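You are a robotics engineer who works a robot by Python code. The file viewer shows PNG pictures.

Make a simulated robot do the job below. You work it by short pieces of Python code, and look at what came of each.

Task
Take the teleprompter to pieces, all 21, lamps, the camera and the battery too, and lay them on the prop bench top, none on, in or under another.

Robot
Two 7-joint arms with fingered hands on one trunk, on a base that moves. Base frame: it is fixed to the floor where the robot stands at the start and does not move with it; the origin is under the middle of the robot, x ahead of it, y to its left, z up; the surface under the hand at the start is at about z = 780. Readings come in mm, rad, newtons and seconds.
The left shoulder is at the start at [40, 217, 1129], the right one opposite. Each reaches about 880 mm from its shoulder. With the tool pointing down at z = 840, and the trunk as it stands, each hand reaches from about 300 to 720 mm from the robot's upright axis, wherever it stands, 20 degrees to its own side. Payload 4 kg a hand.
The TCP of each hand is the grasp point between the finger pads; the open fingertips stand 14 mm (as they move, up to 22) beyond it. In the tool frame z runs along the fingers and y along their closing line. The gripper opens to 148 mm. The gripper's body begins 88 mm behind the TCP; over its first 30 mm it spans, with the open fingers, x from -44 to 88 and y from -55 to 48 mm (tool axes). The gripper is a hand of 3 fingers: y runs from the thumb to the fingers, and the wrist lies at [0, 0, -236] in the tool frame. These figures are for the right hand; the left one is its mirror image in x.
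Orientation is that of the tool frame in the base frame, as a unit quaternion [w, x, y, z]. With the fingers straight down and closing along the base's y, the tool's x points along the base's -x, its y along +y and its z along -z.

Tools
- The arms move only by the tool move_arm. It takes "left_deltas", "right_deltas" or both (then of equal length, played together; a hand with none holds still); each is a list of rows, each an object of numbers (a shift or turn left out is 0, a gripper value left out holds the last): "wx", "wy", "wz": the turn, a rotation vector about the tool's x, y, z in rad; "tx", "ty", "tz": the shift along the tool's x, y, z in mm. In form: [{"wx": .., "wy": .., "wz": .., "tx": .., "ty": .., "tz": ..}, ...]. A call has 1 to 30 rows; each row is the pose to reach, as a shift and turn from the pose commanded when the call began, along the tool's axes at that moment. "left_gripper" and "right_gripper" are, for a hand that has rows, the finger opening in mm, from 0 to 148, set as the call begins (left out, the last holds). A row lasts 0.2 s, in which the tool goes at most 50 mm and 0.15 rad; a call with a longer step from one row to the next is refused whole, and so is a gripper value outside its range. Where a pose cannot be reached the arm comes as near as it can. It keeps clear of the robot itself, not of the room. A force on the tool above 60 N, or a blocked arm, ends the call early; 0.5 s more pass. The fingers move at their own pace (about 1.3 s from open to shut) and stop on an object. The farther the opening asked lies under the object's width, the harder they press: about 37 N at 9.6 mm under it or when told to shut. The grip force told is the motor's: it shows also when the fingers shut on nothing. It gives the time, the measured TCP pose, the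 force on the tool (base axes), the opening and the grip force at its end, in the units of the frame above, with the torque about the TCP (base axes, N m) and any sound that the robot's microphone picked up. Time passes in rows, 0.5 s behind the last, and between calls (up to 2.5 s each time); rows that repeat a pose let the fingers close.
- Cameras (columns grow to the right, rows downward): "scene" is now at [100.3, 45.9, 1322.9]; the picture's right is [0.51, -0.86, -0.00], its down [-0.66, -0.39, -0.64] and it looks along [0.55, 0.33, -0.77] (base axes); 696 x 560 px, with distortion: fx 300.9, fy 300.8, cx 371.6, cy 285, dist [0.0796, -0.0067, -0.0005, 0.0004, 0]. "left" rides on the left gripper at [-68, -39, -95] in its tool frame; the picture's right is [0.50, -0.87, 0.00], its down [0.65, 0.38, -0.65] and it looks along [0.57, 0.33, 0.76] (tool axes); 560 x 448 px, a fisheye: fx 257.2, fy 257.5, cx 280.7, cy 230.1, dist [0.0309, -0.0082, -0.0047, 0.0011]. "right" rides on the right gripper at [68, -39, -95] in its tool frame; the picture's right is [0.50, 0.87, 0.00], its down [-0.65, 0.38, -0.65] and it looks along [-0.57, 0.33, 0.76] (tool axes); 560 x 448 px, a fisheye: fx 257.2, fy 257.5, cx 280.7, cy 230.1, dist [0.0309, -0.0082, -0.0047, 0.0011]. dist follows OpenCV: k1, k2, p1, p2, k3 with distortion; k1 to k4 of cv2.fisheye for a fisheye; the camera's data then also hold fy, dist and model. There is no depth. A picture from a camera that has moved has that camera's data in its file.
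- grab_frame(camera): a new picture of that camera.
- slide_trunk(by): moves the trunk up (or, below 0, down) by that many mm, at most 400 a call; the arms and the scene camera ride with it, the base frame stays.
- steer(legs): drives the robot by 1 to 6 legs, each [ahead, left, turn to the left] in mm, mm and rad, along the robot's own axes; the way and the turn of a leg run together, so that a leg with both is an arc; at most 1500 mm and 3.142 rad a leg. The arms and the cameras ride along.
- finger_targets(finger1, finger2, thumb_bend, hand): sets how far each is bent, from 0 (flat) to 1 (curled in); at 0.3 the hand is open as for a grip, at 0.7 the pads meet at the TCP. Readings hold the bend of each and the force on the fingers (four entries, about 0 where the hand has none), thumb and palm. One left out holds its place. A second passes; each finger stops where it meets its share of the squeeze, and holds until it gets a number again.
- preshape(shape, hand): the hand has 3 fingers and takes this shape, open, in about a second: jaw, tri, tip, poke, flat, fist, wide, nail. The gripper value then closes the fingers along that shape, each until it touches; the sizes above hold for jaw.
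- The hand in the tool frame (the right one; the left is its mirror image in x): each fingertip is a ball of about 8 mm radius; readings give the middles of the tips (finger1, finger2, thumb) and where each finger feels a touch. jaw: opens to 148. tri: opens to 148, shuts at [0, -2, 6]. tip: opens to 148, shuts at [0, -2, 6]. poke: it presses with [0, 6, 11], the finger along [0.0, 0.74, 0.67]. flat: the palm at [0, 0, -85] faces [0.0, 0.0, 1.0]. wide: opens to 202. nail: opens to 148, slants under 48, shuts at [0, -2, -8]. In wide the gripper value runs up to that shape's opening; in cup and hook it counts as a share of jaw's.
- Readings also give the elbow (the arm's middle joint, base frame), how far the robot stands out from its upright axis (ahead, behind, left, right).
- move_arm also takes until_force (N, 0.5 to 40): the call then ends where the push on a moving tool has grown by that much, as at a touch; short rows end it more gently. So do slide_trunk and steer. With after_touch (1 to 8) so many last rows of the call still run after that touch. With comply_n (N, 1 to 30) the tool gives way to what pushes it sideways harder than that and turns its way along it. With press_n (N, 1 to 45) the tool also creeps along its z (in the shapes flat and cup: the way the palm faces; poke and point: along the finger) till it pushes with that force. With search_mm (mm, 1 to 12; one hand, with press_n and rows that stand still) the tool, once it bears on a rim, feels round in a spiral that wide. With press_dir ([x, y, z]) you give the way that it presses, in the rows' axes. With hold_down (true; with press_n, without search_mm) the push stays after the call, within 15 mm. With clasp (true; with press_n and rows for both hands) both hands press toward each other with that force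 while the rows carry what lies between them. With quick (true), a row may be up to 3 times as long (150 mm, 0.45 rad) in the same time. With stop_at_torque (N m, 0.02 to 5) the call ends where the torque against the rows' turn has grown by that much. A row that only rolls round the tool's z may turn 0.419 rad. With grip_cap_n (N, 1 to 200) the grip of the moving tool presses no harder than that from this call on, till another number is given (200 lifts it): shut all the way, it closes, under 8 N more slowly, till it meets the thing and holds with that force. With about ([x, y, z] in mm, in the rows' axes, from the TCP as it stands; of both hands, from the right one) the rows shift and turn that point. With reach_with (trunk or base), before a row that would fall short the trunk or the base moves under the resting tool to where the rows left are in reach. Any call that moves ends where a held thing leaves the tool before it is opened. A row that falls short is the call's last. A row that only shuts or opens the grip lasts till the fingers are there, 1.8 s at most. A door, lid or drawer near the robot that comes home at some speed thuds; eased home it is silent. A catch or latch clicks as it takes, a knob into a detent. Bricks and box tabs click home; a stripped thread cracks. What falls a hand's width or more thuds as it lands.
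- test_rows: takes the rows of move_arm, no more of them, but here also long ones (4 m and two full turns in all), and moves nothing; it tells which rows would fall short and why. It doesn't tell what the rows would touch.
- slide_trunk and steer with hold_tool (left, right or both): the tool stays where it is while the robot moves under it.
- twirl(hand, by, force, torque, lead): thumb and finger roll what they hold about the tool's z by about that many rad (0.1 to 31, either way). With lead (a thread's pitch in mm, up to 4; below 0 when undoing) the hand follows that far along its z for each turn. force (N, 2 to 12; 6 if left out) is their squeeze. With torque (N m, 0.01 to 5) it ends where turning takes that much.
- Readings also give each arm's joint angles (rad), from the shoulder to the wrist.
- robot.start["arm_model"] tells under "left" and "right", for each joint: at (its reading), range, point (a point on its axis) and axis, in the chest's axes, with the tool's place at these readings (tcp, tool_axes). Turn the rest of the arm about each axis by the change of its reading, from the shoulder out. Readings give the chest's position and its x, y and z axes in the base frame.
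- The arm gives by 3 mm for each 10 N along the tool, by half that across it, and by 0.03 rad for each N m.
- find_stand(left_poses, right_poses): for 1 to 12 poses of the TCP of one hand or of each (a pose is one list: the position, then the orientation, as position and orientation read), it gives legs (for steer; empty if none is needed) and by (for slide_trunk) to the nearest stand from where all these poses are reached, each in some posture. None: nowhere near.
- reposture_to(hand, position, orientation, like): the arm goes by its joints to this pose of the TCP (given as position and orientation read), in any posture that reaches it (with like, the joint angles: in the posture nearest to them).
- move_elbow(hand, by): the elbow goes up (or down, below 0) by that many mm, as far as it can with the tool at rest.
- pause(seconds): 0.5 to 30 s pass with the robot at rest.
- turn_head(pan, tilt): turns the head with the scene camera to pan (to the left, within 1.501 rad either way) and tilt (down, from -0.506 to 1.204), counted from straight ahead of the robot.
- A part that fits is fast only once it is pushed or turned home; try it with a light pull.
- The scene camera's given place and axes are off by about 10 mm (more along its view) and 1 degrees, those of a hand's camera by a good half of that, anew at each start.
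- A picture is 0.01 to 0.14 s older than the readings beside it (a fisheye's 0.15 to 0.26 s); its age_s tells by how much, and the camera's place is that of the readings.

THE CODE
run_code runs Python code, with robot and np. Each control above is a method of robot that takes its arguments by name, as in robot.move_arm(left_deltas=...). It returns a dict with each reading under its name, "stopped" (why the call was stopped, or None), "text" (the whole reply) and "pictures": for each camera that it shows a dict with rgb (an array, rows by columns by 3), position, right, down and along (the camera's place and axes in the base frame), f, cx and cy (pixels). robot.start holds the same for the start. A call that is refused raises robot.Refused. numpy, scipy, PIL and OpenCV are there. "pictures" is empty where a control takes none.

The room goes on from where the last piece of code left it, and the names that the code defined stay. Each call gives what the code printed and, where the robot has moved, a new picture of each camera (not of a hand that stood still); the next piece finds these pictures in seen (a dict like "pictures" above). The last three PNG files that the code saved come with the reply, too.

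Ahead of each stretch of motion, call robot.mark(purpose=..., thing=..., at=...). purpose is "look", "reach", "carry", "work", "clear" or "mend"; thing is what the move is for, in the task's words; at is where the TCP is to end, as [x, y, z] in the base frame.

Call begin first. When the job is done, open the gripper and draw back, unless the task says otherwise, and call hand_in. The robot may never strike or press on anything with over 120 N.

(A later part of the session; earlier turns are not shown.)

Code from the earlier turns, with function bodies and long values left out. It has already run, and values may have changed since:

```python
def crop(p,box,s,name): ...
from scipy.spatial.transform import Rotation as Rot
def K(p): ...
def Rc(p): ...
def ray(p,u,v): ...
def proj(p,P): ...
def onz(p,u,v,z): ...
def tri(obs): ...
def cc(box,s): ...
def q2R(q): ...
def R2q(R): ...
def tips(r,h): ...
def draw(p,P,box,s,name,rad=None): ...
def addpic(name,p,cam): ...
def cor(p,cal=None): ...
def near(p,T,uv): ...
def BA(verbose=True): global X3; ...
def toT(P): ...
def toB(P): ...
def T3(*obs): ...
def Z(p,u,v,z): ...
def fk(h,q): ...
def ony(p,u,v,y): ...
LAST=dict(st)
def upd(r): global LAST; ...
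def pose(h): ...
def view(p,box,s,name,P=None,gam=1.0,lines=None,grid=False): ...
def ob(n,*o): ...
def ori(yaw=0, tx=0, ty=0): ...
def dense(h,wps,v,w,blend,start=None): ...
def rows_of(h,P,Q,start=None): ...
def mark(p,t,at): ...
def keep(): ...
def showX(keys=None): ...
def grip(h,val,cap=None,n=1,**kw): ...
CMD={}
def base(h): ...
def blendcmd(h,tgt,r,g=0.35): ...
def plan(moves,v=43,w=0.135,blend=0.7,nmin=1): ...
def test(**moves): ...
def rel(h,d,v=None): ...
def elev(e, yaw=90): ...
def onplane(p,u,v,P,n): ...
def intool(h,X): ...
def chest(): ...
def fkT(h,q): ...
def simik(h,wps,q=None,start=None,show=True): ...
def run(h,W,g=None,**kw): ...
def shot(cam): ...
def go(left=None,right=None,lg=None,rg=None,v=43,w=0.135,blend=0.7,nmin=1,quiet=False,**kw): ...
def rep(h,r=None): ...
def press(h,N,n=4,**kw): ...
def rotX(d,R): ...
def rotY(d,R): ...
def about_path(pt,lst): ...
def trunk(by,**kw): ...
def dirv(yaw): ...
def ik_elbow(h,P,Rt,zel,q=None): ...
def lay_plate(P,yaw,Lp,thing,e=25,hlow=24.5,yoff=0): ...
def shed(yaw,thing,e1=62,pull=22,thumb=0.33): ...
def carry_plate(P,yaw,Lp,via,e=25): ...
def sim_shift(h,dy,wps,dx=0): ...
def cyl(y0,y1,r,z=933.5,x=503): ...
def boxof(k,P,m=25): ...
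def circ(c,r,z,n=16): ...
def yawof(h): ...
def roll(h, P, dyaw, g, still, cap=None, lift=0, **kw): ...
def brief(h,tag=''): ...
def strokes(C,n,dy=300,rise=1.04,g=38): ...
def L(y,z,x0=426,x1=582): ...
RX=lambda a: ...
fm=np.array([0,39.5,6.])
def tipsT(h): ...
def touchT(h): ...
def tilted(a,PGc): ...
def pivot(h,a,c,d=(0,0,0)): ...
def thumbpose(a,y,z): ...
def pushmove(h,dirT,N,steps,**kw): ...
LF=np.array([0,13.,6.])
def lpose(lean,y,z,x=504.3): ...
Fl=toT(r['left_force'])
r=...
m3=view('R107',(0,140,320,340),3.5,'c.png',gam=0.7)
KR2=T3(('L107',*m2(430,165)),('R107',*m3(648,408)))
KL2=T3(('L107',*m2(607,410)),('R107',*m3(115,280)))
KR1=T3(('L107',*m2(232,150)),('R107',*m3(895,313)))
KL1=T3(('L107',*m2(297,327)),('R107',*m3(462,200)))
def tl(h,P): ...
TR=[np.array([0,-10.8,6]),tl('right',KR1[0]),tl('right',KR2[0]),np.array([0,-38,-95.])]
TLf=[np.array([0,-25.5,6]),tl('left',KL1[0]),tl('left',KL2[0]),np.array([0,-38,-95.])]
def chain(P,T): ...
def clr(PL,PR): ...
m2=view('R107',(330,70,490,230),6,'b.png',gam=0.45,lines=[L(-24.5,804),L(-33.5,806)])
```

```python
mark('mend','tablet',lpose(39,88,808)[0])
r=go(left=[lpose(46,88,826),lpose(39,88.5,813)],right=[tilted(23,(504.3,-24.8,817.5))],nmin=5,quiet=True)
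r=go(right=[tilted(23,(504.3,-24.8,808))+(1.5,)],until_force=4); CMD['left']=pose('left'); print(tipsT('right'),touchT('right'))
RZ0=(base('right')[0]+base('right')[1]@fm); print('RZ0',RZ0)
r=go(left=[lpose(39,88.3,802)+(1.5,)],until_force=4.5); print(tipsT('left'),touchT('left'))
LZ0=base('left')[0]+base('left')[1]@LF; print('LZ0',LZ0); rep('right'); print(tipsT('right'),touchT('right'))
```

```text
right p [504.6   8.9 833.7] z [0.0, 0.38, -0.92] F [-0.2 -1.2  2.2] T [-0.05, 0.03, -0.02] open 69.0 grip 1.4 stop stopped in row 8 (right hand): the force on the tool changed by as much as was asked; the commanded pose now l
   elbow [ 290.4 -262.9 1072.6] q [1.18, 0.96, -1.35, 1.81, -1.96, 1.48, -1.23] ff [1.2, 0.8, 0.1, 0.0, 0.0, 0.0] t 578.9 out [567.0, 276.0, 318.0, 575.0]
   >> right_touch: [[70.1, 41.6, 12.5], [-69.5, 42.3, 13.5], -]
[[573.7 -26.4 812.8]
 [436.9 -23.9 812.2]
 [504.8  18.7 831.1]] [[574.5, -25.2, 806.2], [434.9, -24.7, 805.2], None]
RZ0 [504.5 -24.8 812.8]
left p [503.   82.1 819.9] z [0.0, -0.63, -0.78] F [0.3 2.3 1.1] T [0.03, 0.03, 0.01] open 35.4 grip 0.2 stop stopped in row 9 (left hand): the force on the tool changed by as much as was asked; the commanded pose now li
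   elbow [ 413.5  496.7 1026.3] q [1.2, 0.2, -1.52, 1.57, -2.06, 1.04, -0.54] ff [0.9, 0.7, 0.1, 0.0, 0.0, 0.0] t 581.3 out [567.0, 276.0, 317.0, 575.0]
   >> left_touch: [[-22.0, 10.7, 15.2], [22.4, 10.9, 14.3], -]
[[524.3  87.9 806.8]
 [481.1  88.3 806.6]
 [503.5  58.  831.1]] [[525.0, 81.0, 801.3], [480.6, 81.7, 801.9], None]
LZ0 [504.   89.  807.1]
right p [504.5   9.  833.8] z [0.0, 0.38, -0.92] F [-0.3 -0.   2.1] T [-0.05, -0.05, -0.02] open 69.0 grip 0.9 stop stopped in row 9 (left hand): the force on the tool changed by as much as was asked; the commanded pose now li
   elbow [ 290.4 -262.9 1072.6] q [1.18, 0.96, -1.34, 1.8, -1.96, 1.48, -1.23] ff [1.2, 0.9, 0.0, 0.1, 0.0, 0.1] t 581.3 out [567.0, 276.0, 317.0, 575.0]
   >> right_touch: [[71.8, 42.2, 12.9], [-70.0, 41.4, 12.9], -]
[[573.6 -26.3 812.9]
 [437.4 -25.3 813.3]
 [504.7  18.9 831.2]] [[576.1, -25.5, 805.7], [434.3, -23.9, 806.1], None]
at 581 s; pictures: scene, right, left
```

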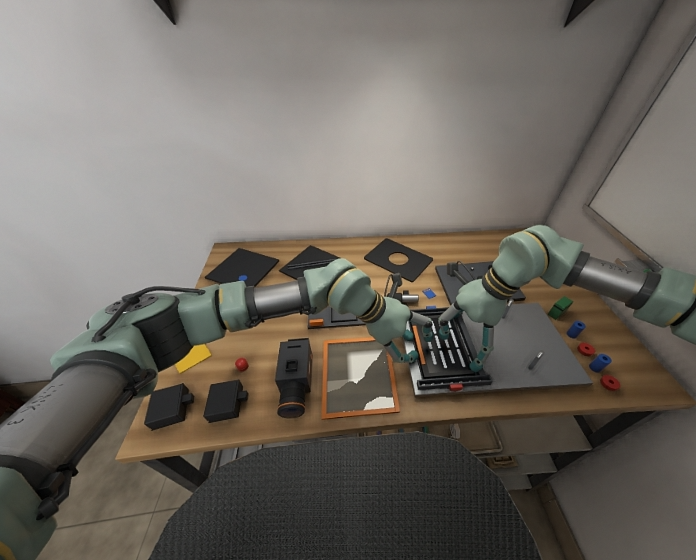

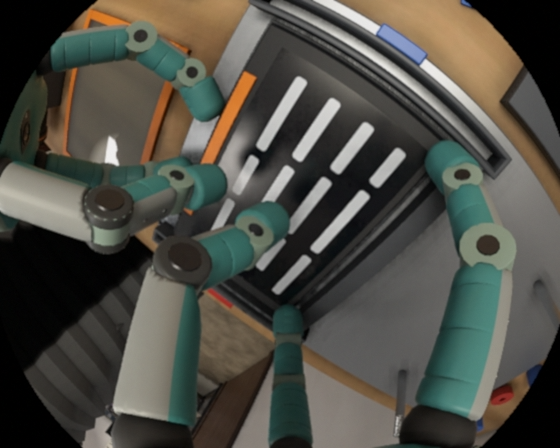

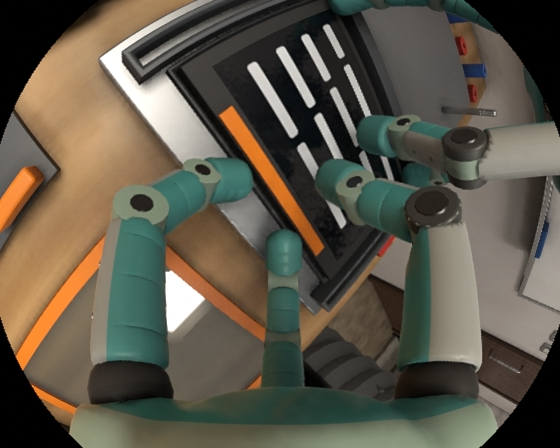

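```python
keep(); CMD['right']=pose('right'); CMD['left']=pose('left')
mark('work','tablet',lpose(60,92,817)[0])
z0=812.9
r=go(left=[lpose(39,85,807.7),lpose(39,75,807.6)],right=[tilted(23,(504.5,-25.8,z0-4.5))],nmin=6,blend=0.2,quiet=True)
brief('left'); brief('right'); print(touchT('left'),touchT('right'))
def both(Ls,Rs,**kw):
    a={}
    for h,W in (('left',Ls),('right',Rs)):
        if W: a[h+'_deltas']=rows_of(h,np.array([w[0] for w in W]),np.array([Rot.from_matrix(w[1]).as_quat() for w in W]),base(h))
    r=upd(robot.move_arm(**a,**kw))
    for h,W in (('left',Ls),('right',Rs)):
        if W: CMD[h]=W[-1][:2] if not r['stopped'] else pose(h)
    for h in ('left','right'): rep(h); print('     ',tipsT(h).round(1).tolist(),touchT(h))
    return r
if 13<toT(LAST['left_force'])[1]<26:
    Ls=[lpose(*a) for a in [(42,74.5,807.7),(45,74.5,807.9),(48,74.5,808.2),(50.5,74.5,809.8),(52.5,74.5,812.8),(54.5,74.8,815.8),(56,75.3,818),(57,76.5,818.8),(58,79.5,818.8),(59,83.5,818.5),(60,87.5,818),(61,91.5,817.5)]]
    Rs=[tilted(23,(504.5,y,z0+dz)) for y,dz in [(-26,-4.5),(-26,-4.5),(-26,-4.5),(-26.3,-4.5),(-26.5,-6),(-24.5,-9),(-20,-12),(-15,-12.5),(-10,-12.5),(-5.5,-12.5),(-1.5,-12.5),(2,-12.5)]]
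    r=both(Ls,Rs)
```

```text
pics 108 ['scene', 'right', 'left']
  !! off target left [1.2 9.  2.9]
 p [505.5  77.7 823.3] F [-3.2 20.2  9.5] Tz -0.160 open 35.9 g 0.0 q [1.21, 0.17, -1.52, 1.53, -2.04, 1.05, -0.56] t 583.2 None ['left_touch: [[-21.0, 13.6, 15.4], [22.1, 15.8, 15.3], -]']
 p [504.6   9.3 833.4] F [ 0.2 -1.6  8.7] Tz -0.040 open 69.2 g 4.7 q [1.18, 0.96, -1.35, 1.79, -1.96, 1.48, -1.25] t 583.2 None ['right_touch: [[73.4, 42.5, 13.5], [-72.7, 42.3, 12.7], -]']
[[526.3, 78.9, 802.6], [483.2, 80.7, 801.7], None] [[578.1, -25.1, 805.2], [432.0, -25.1, 805.5], None]
left p [505.1  91.1 831.4] z [0.0, -0.88, -0.48] F [-0.1  0.3 -0.8] T [0.03, 0.0, -0.03] open 34.5 grip 0.1 stop 
   elbow [368.1 544.9 953. ] q [0.95, 0.33, -1.31, 1.57, -1.76, 0.77, -0.9] ff [0.0, 0.0, 0.1, 0.1, 0.1, 0.0] t 586.9 out [569.0, 276.0, 375.0, 560.0]
      [[528.0, 91.6, 816.8], [483.8, 91.8, 816.7], [505.5, 73.2, 851.0]] []
right p [507.9  29.  832.2] z [0.0, 0.35, -0.94] F [  1.4 -13.4  22.5] T [-1.45, 0.44, 0.13] open 75.6 grip 13.0 stop 
   elbow [ 307.1 -248.7 1073.2] q [1.2, 0.9, -1.37, 1.81, -2.02, 1.5, -1.16] ff [11.0, 14.7, 0.1, 0.0, 0.0, 0.0] t 586.9 out [569.0, 276.0, 375.0, 560.0]
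   >> right_touch: [[71.8, 49.2, 8.4], [-76.9, 58.0, 6.7], -]
      [[579.4, -14.8, 813.0], [434.8, -20.9, 813.6], [508.0, 38.7, 829.2]] [[579.7, -14.3, 807.2], [431.0, -23.0, 805.7], None]
at 587 s; pictures: scene, right, left
```

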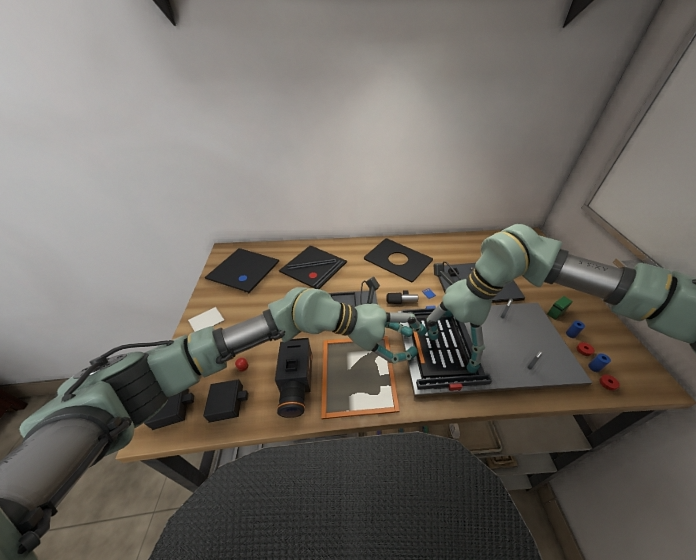

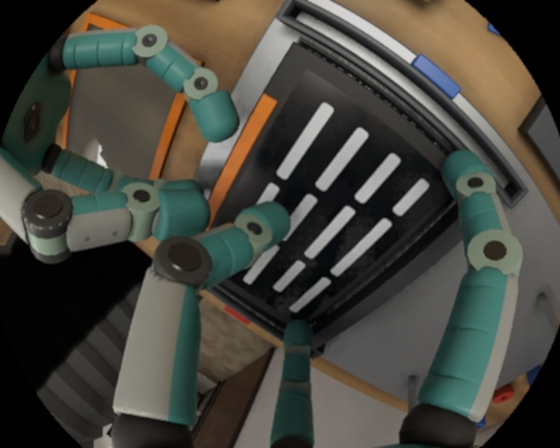

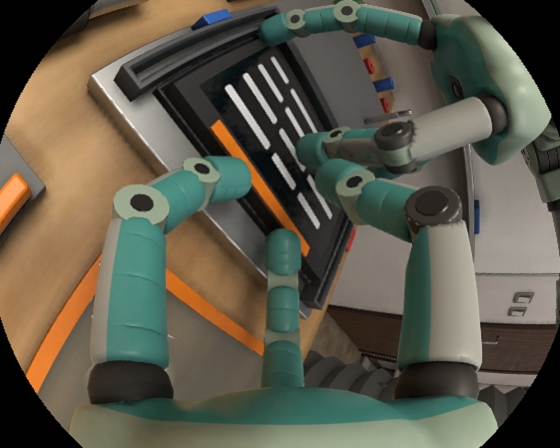

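```python
keep()
m1=view('L109',(80,0,400,320),3.4,'a.png',gam=0.45,lines=[L(80,799),L(-33.5,806)])
m2=view('S109',(390,295,505,400),9,'b.png',gam=0.5,lines=[L(76,803),L(-24.5,803)])
m3=view('R109',(170,0,540,370),3,'c.png',gam=0.45,lines=[L(-24.5,804),L(-33.5,806),L(80,799)])
```

```text
pics 109 ['scene', 'right', 'left']
at 587 s; pictures: a.png, b.png, c.png
```

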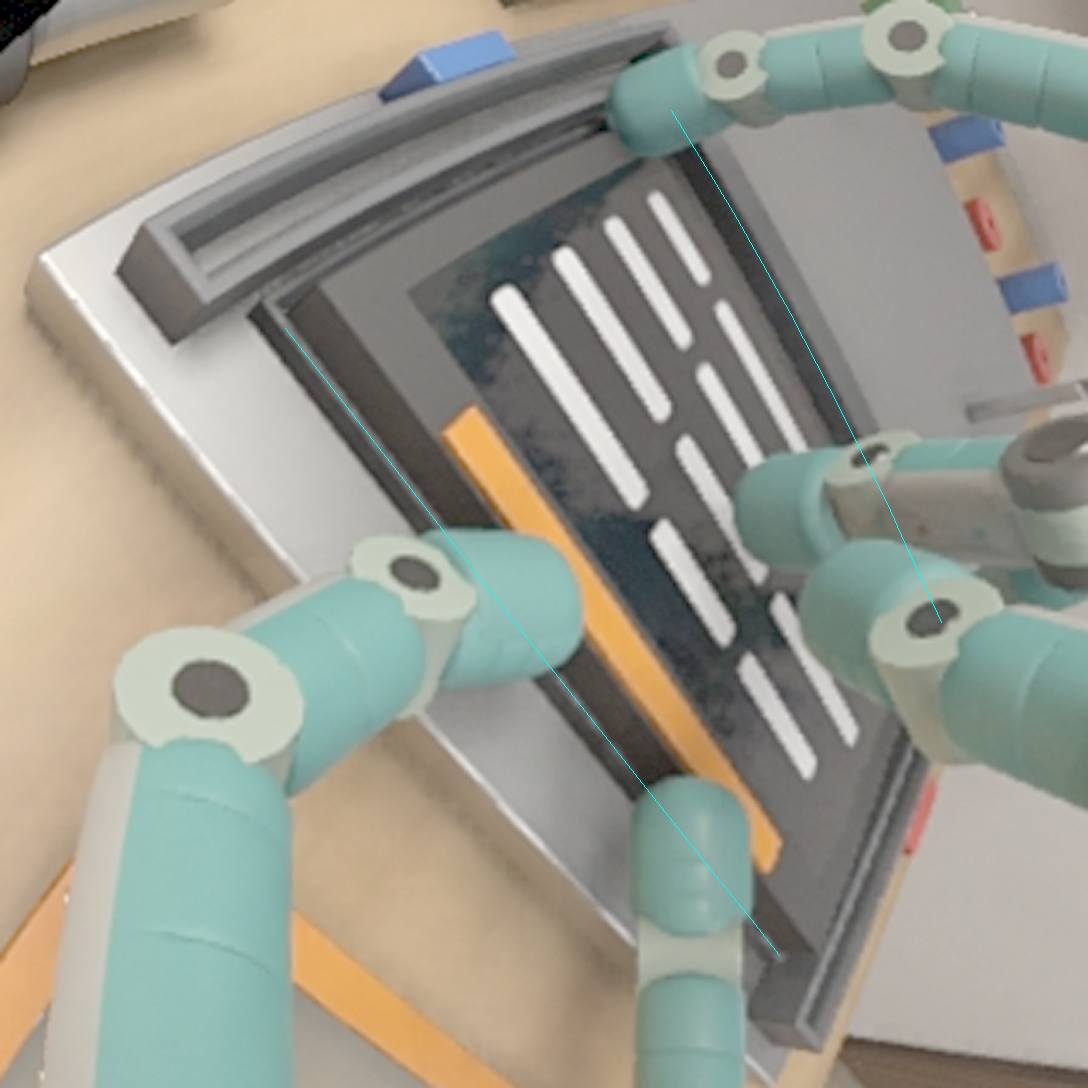

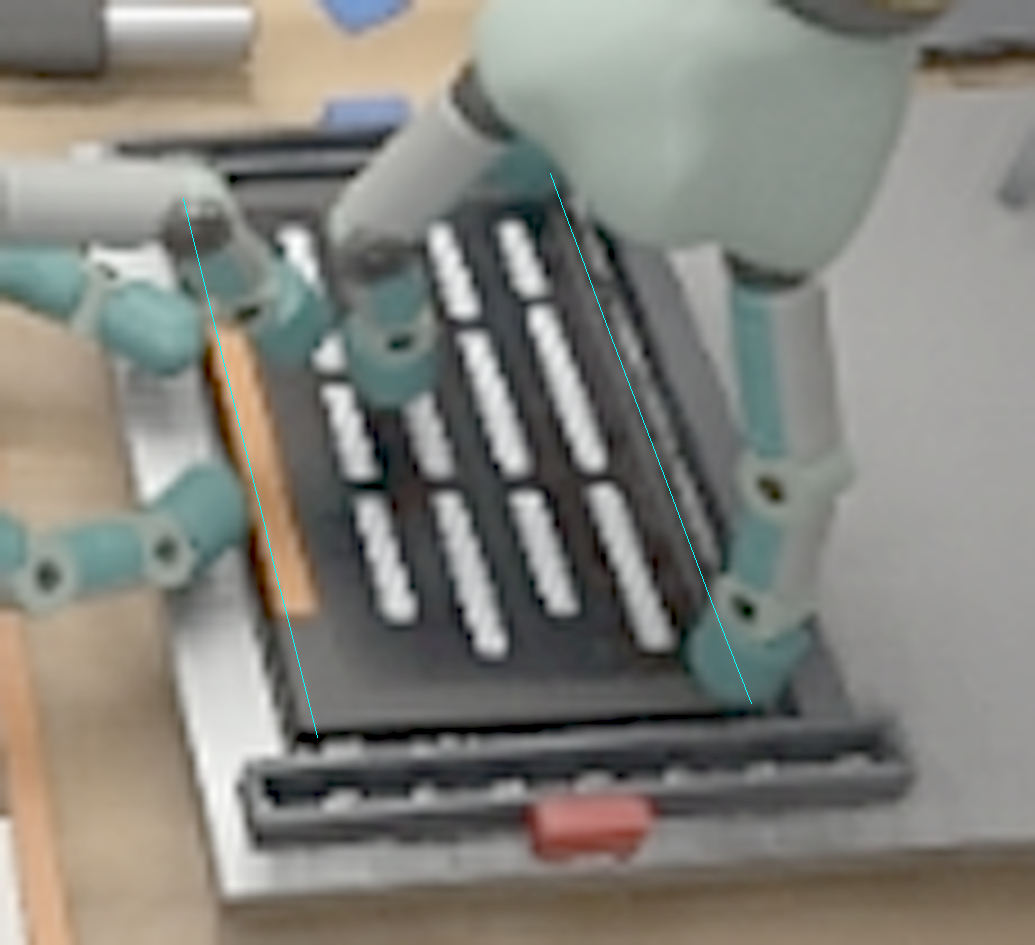

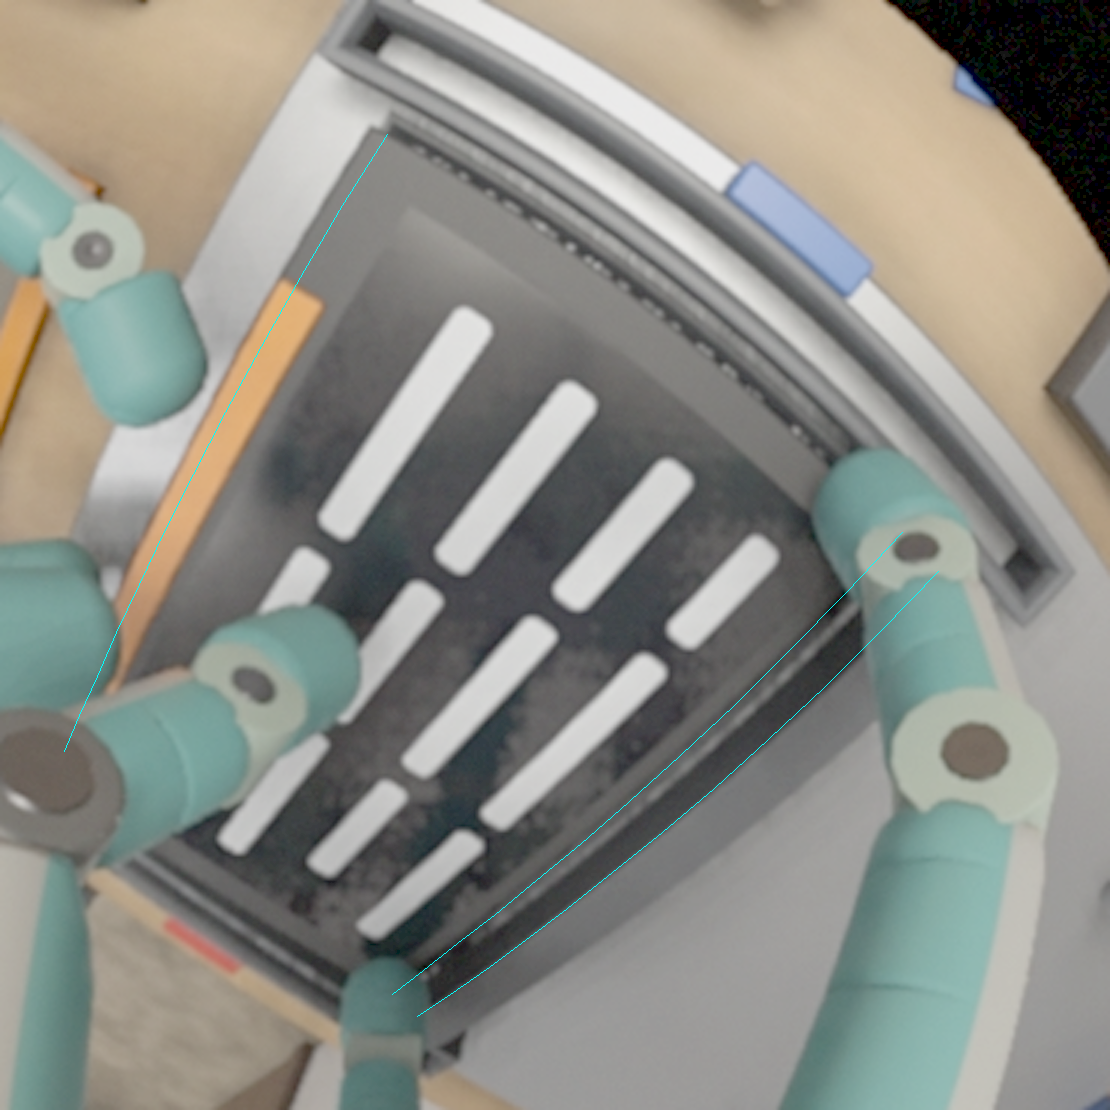

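```python
print('front far corner',T3(('L109',*m1(322,285)),('R109',*m3(372,130))))
print('stripe far outer',T3(('L109',*m1(443,433)),('R109',*m3(287,280))))
print('rim corner',T3(('L109',*m1(263,300)),('R109',*m3(393,113))))
print('text rear far',T3(('L109',*m1(655,195)),('R109',*m3(765,540))))
print('text front far',T3(('L109',*m1(500,290)),('R109',*m3(472,313))))
print('text front near',T3(('L109',*m1(810,775)),('R109',*m3(230,850))),T3(('S109',*m2(402,617)),('R109',*m3(230,850))))
print('text rear near',T3(('L109',*m1(853,740)) ,('R109',*m3(320,875))))
m4=view('L109',(135,55,225,145),12,'a.png',gam=0.4)
m5=view('R109',(260,10,350,100),12,'b.png',gam=0.45)
m6=view('S109',(410,355,460,395),20,'c.png',gam=0.45)
```

```text
front far corner (array([581.9,  78.8, 810.1]), [1.0, 1.0])
stripe far outer (array([554.9,  77.9, 810.8]), [0.8, 0.8])
rim corner (array([586.4,  80.8, 799.9]), [0.9, 0.9])
text rear far (array([565.8,  -5.8, 807.7]), [0.7, 0.7])
text front far (array([566.3,  51.2, 810.3]), [1.1, 1.1])
text front near (array([428.8,  30.5, 791.3]), [3.4, 3.4]) (array([449.4,  41.4, 810.9]), [9.8, 9.8])
text rear near (array([422.8,   6.7, 785.1]), [4.2, 4.2])
at 587 s; pictures: a.png, b.png, c.png
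```

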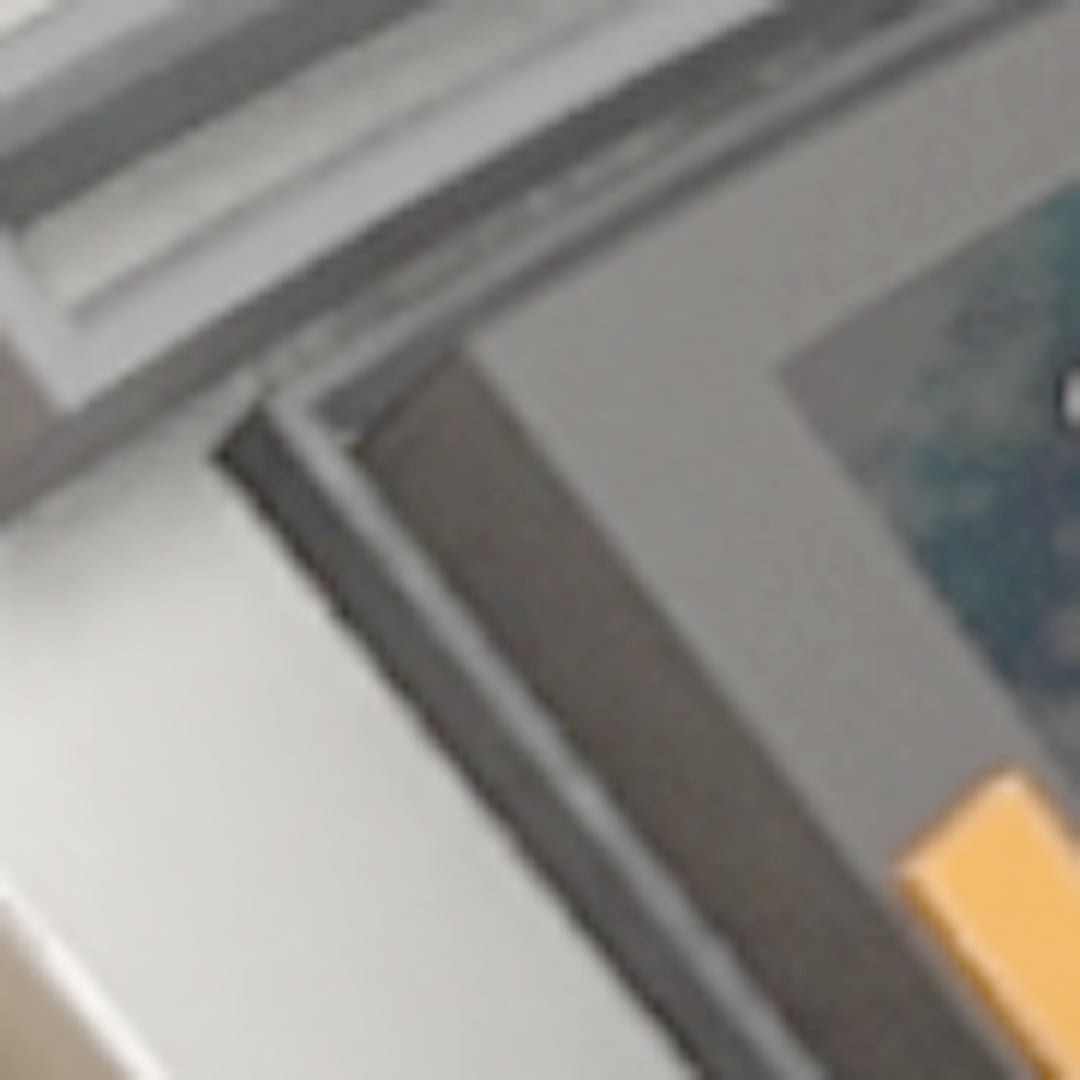

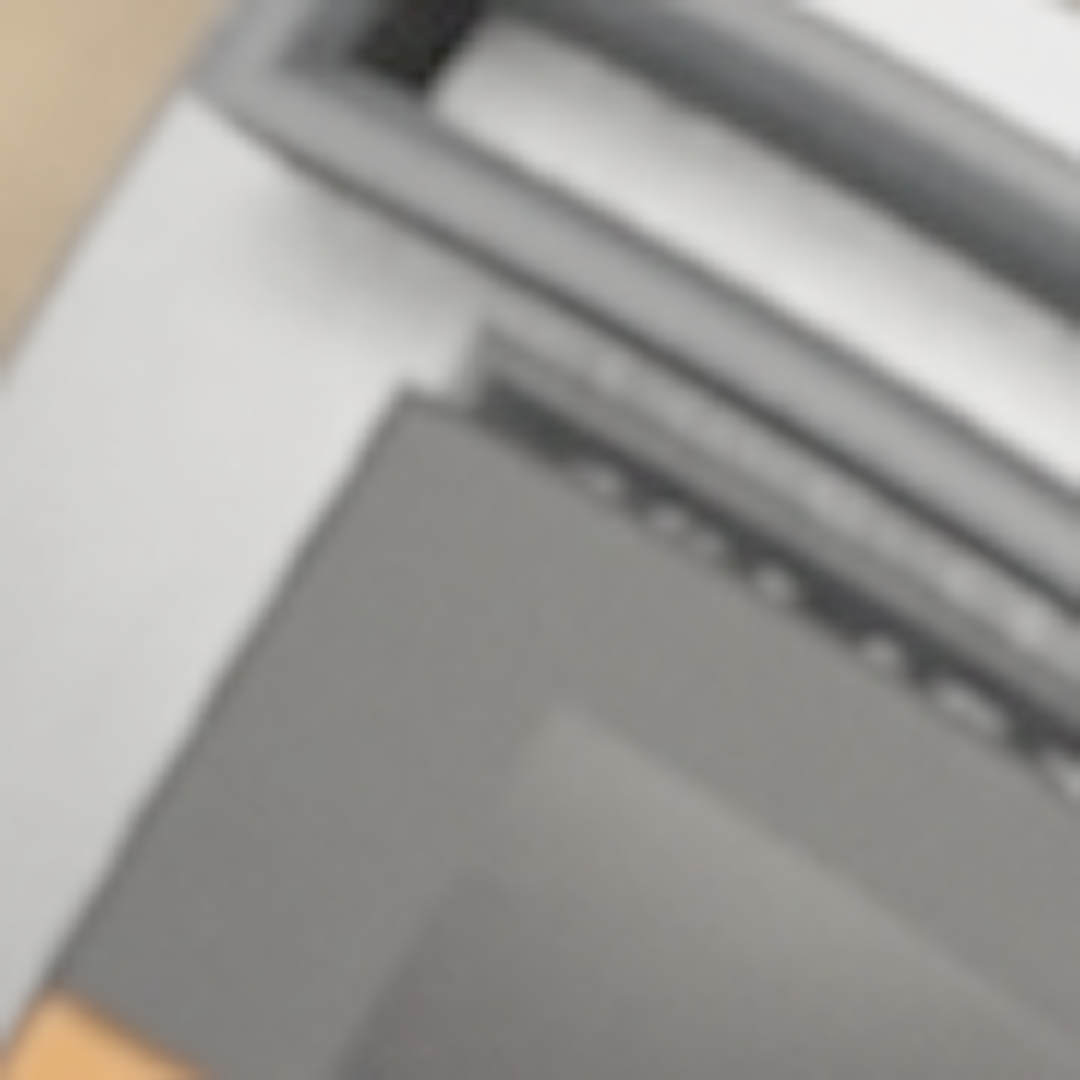

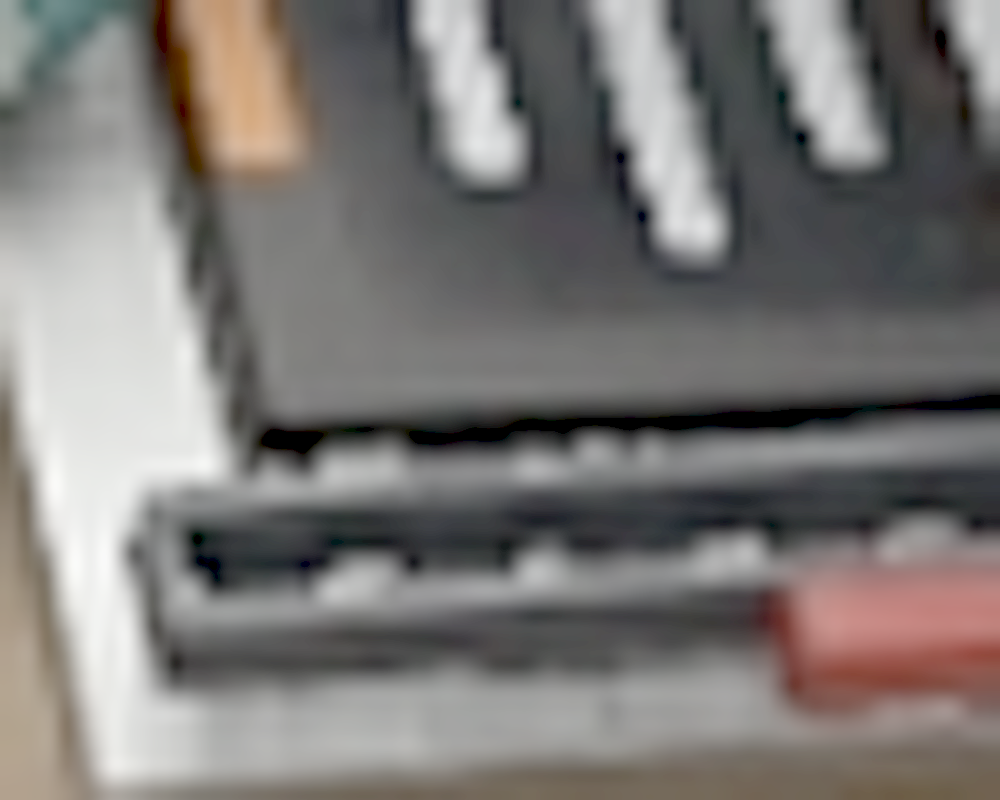

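```python
pr,Rr=base('right'); print(pr+Rr@fm)
cR=np.array([504.5,-10.5,800.4])       # real tips, shifted by the lead of the command
WR=[pivot('right',15,cR,(0,-2,3))]
WL=[lpose(54,94.5,813),lpose(48,94,807.5)]
simik('right',WR); 
mark('work','tablet',lpose(48,86,807.5)[0])
r=go(left=WL,right=WR,nmin=7,quiet=True); CMD['right']=WR[-1]
for h in ('left','right'): rep(h); print('     ',tipsT(h).round(1).tolist(),touchT(h))
r=both([lpose(48,y,807.5) for y in (92,90,88,86.5,85.5)],None)
```

```text
[504.5   2.  800.4]
err 0.0 q [1.03, 0.98, -1.21, 1.71, -1.69, 1.33, -1.41] margin [1.81, 1.3, 1.22, 0.72, 0.87, 1.41, 1.59] elbow [ 271.1 -269.5 1046. ] minY -270 minZ 1046
  !! off target right [ 3.5 -6.5  6.4]
left p [505.7  89.8 821.6] z [-0.0, -0.75, -0.66] F [-0.3 -0.4  0.5] T [-0.03, -0.01, 0.0] open 34.5 grip 0.0 stop 
   elbow [395.6 525.6 992.8] q [1.09, 0.28, -1.43, 1.58, -1.95, 0.9, -0.68] ff [0.1, 0.0, 0.0, 0.1, 0.0, 0.1] t 588.9 out [572.0, 276.0, 351.0, 583.0]
      [[528.5, 93.3, 807.4], [484.3, 93.8, 807.5], [506.0, 67.9, 836.7]] []
right p [508.   20.5 842.1] z [-0.02, 0.59, -0.81] F [ 3.7 -9.8 16.5] T [-1.08, 0.8, 0.76] open 71.1 grip 9.5 stop 
   elbow [ 275.9 -266.8 1056.1] q [1.07, 0.99, -1.23, 1.7, -1.7, 1.38, -1.43] ff [2.4, 16.5, 0.0, 0.0, 0.0, 0.0] t 588.9 out [572.0, 276.0, 351.0, 583.0]
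   >> right_touch: [[71.1, 44.7, 11.0], [-77.8, 55.9, 4.9], -]
      [[579.8, -8.7, 813.1], [435.1, -22.1, 813.9], [508.0, 30.7, 841.9]] [[579.1, -8.0, 805.9], [430.4, -22.9, 806.2], None]
left p [505.9  83.2 819.9] z [-0.0, -0.74, -0.67] F [-0.1  8.9  1.7] T [0.1, 0.05, -0.14] open 36.5 grip 0.0 stop 
   elbow [398.2 517.1 996.7] q [1.1, 0.26, -1.44, 1.57, -1.96, 0.91, -0.66] ff [2.2, 5.9, 0.0, 0.0, 0.0, 0.0] t 590.6 out [572.0, 276.0, 343.0, 582.0]
   >> left_touch: [[-24.3, 9.8, 15.6], [22.9, 9.4, 14.9], -]
      [[528.9, 88.4, 805.3], [483.3, 89.4, 805.1], [506.4, 61.2, 834.8]] [[530.2, 78.1, 802.1], [483.0, 78.5, 802.9], None]
right p [506.9  20.5 842.9] z [-0.02, 0.59, -0.81] F [  4.5 -10.3  15.3] T [-1.05, 0.77, 0.81] open 70.7 grip 9.5 stop 
   elbow [ 275.9 -266.8 1056.1] q [1.07, 0.99, -1.23, 1.7, -1.7, 1.38, -1.43] ff [1.9, 16.4, 0.0, 0.0, 0.0, 0.0] t 590.6 out [572.0, 276.0, 343.0, 582.0]
   >> right_touch: [[70.0, 43.6, 10.9], [-77.3, 57.7, 5.4], -]
      [[578.8, -8.5, 813.9], [434.1, -22.2, 814.7], [506.8, 30.7, 842.7]] [[576.9, -7.0, 807.5], [429.9, -24.2, 805.4], None]
at 591 s; pictures: scene, right, left
```

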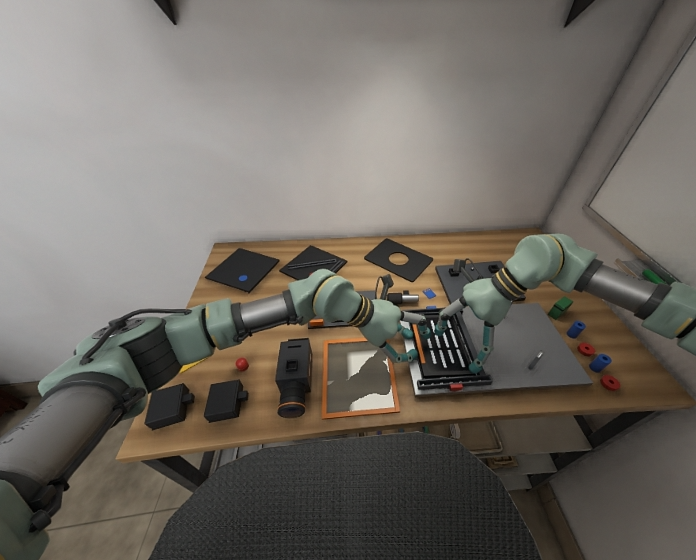

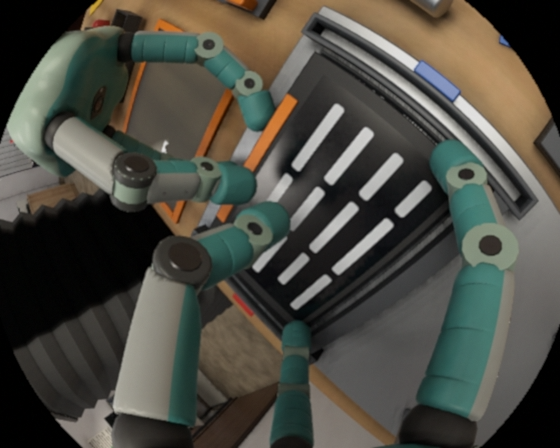

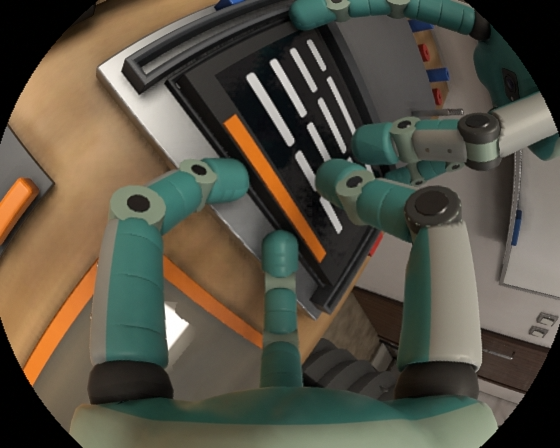

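```python
keep(); shot('left'); shot('right')
m1=view('L110',(135,40,265,210),6,'a.png',gam=0.4)
m2=view('S110',(390,295,505,400),9,'b.png',gam=0.5,lines=[L(76,803),L(-24.5,803)])
m3=view('R110',(230,230,390,390),6,'c.png',gam=0.45)
```

```text
pics 110 ['scene', 'right', 'left']
at 591 s; pictures: a.png, b.png, c.png
```

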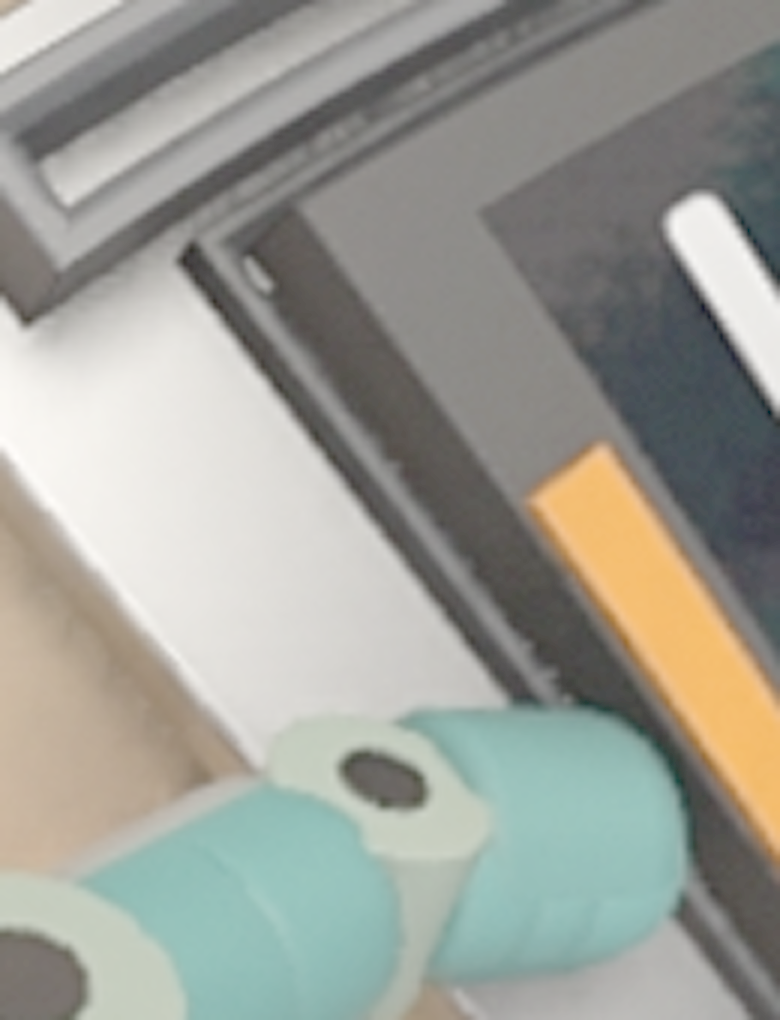

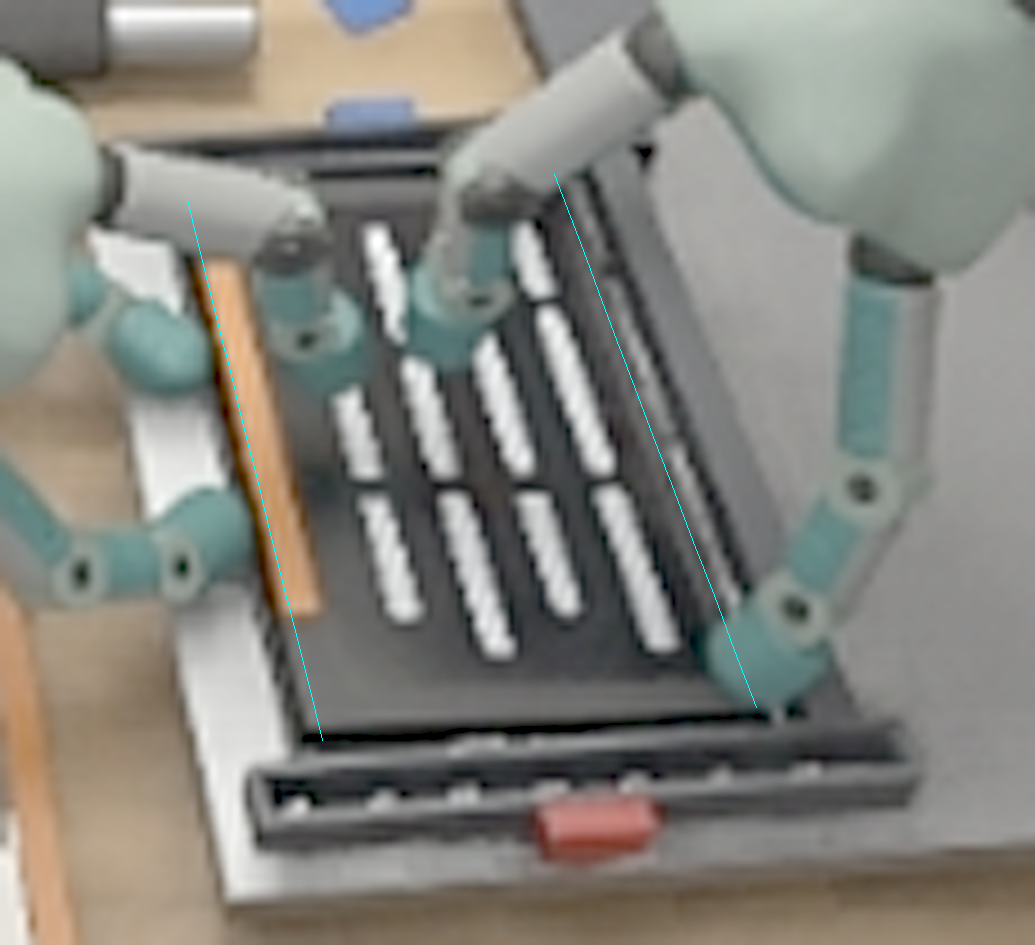

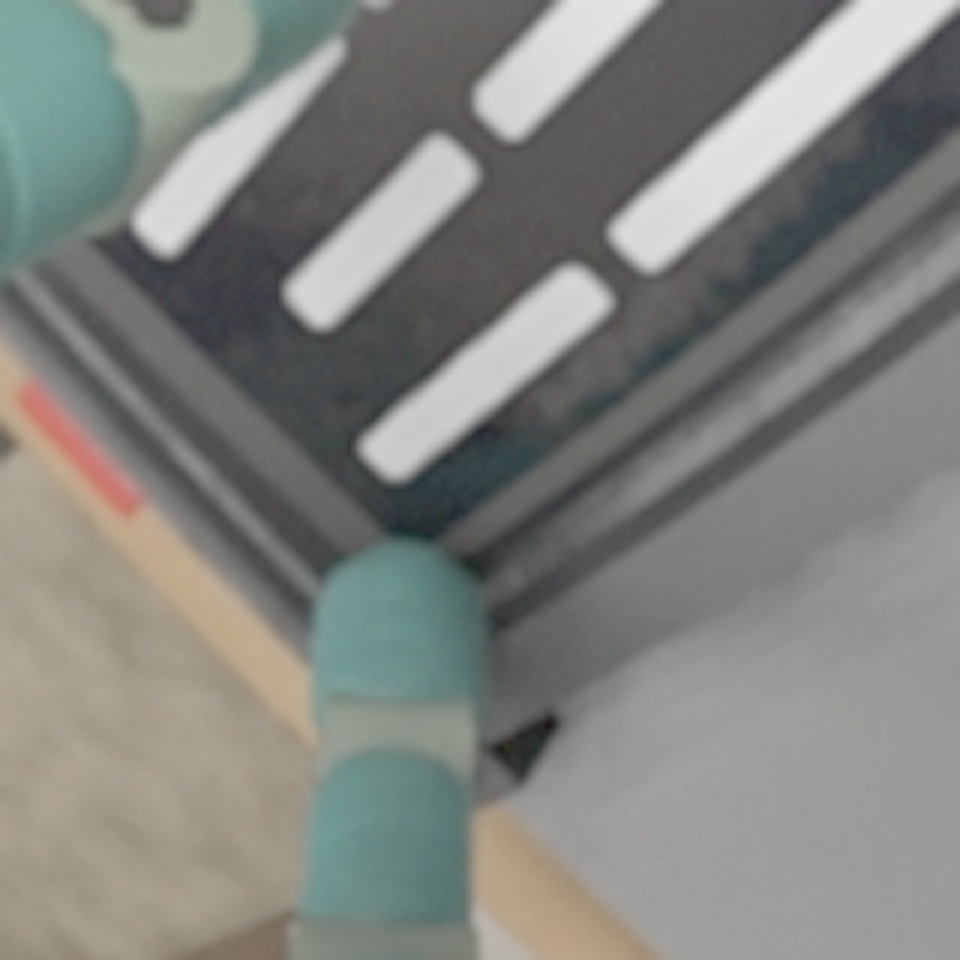

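```python
def larc(th,lam,d,h,dy=0):
    t=np.radians(th); return lpose(lam,-24.1+dy+d*np.cos(t)-h*np.sin(t),794.8+d*np.sin(t)+h*np.cos(t))
n=9; s=np.linspace(0,1,n+1)[1:]
Ls=[larc(3+17*u,48+12*u,108.2-0.9*u,7-4.5*u) for u in s]
pr,Rr=base('right'); print(pr+Rr@fm)
Rs=[(pr+np.array([0,-21.5,1.5])*min(1,u*1.6),Rr) for u in s]
mark('work','tablet',Ls[-1][0])
r=both(Ls,Rs)
```

```text
[504.5  -0.4 806.6]
left p [507.   80.2 848.3] z [-0.0, -0.86, -0.5] F [0.3 8.6 1.3] T [0.14, 0.07, -0.22] open 35.8 grip 0.1 stop 
   elbow [380.2 533.  968.5] q [1.0, 0.3, -1.32, 1.59, -1.81, 0.79, -0.82] ff [0.1, 8.7, 0.0, 0.0, 0.0, 0.0] t 593.1 out [568.0, 276.0, 366.0, 589.0]
   >> left_touch: [-, [22.7, 5.9, 13.8], -]
      [[530.1, 82.2, 833.0], [484.7, 81.9, 835.6], [507.3, 61.7, 867.4]] [None, [484.3, 71.3, 836.2], None]
right p [506.1   5.7 842.3] z [0.0, 0.61, -0.79] F [ 1.3 -0.6  8.6] T [-0.27, 0.1, 0.16] open 69.5 grip 7.9 stop 
   elbow [ 259.6 -276.1 1059.4] q [1.04, 1.03, -1.21, 1.7, -1.66, 1.36, -1.48] ff [4.6, 10.5, 0.1, 0.0, 0.1, 0.0] t 593.1 out [568.0, 276.0, 366.0, 589.0]
   >> right_touch: [[72.7, 39.9, 11.9], [-76.4, 48.5, 6.1], -]
      [[578.3, -19.5, 815.5], [434.5, -26.8, 814.3], [506.2, 15.9, 842.3]] [[579.0, -18.4, 808.8], [429.9, -29.1, 807.5], None]
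at 593 s; pictures: scene, right, left
```

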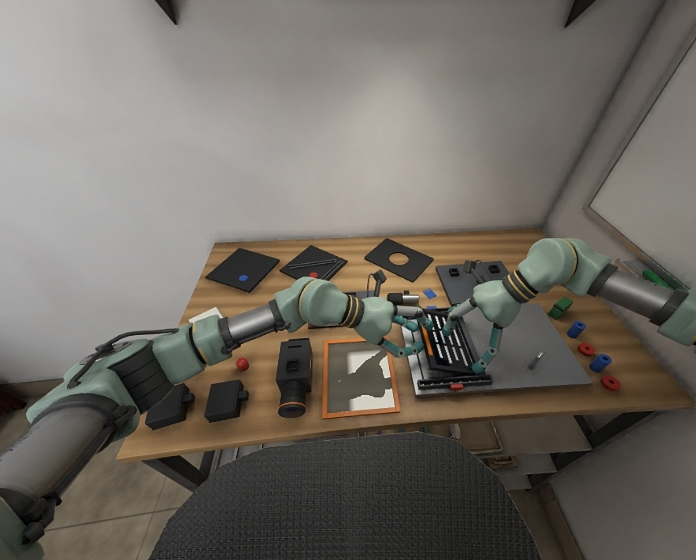

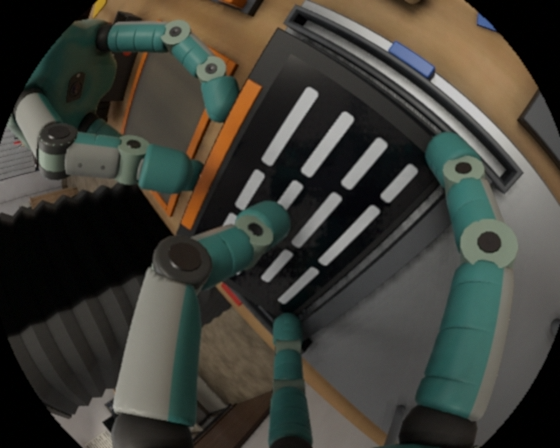

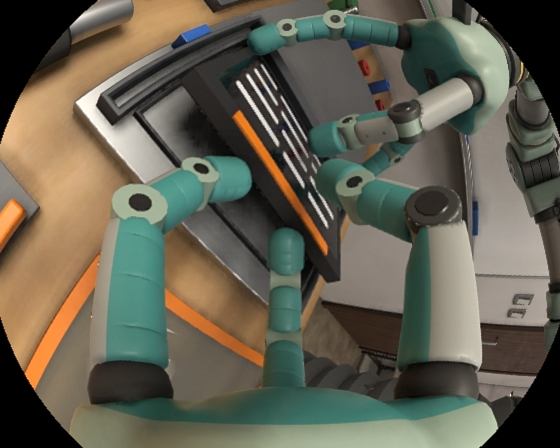

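```python
keep()
m1=view('L111',(170,50,360,300),4.4,'a.png',gam=0.4)
m2=view('S111',(385,295,505,400),9,'b.png',gam=0.5)
m3=view('R111',(130,20,300,240),5,'c.png',gam=0.45)
```

```text
pics 111 ['scene', 'right', 'left']
at 593 s; pictures: a.png, b.png, c.png
```

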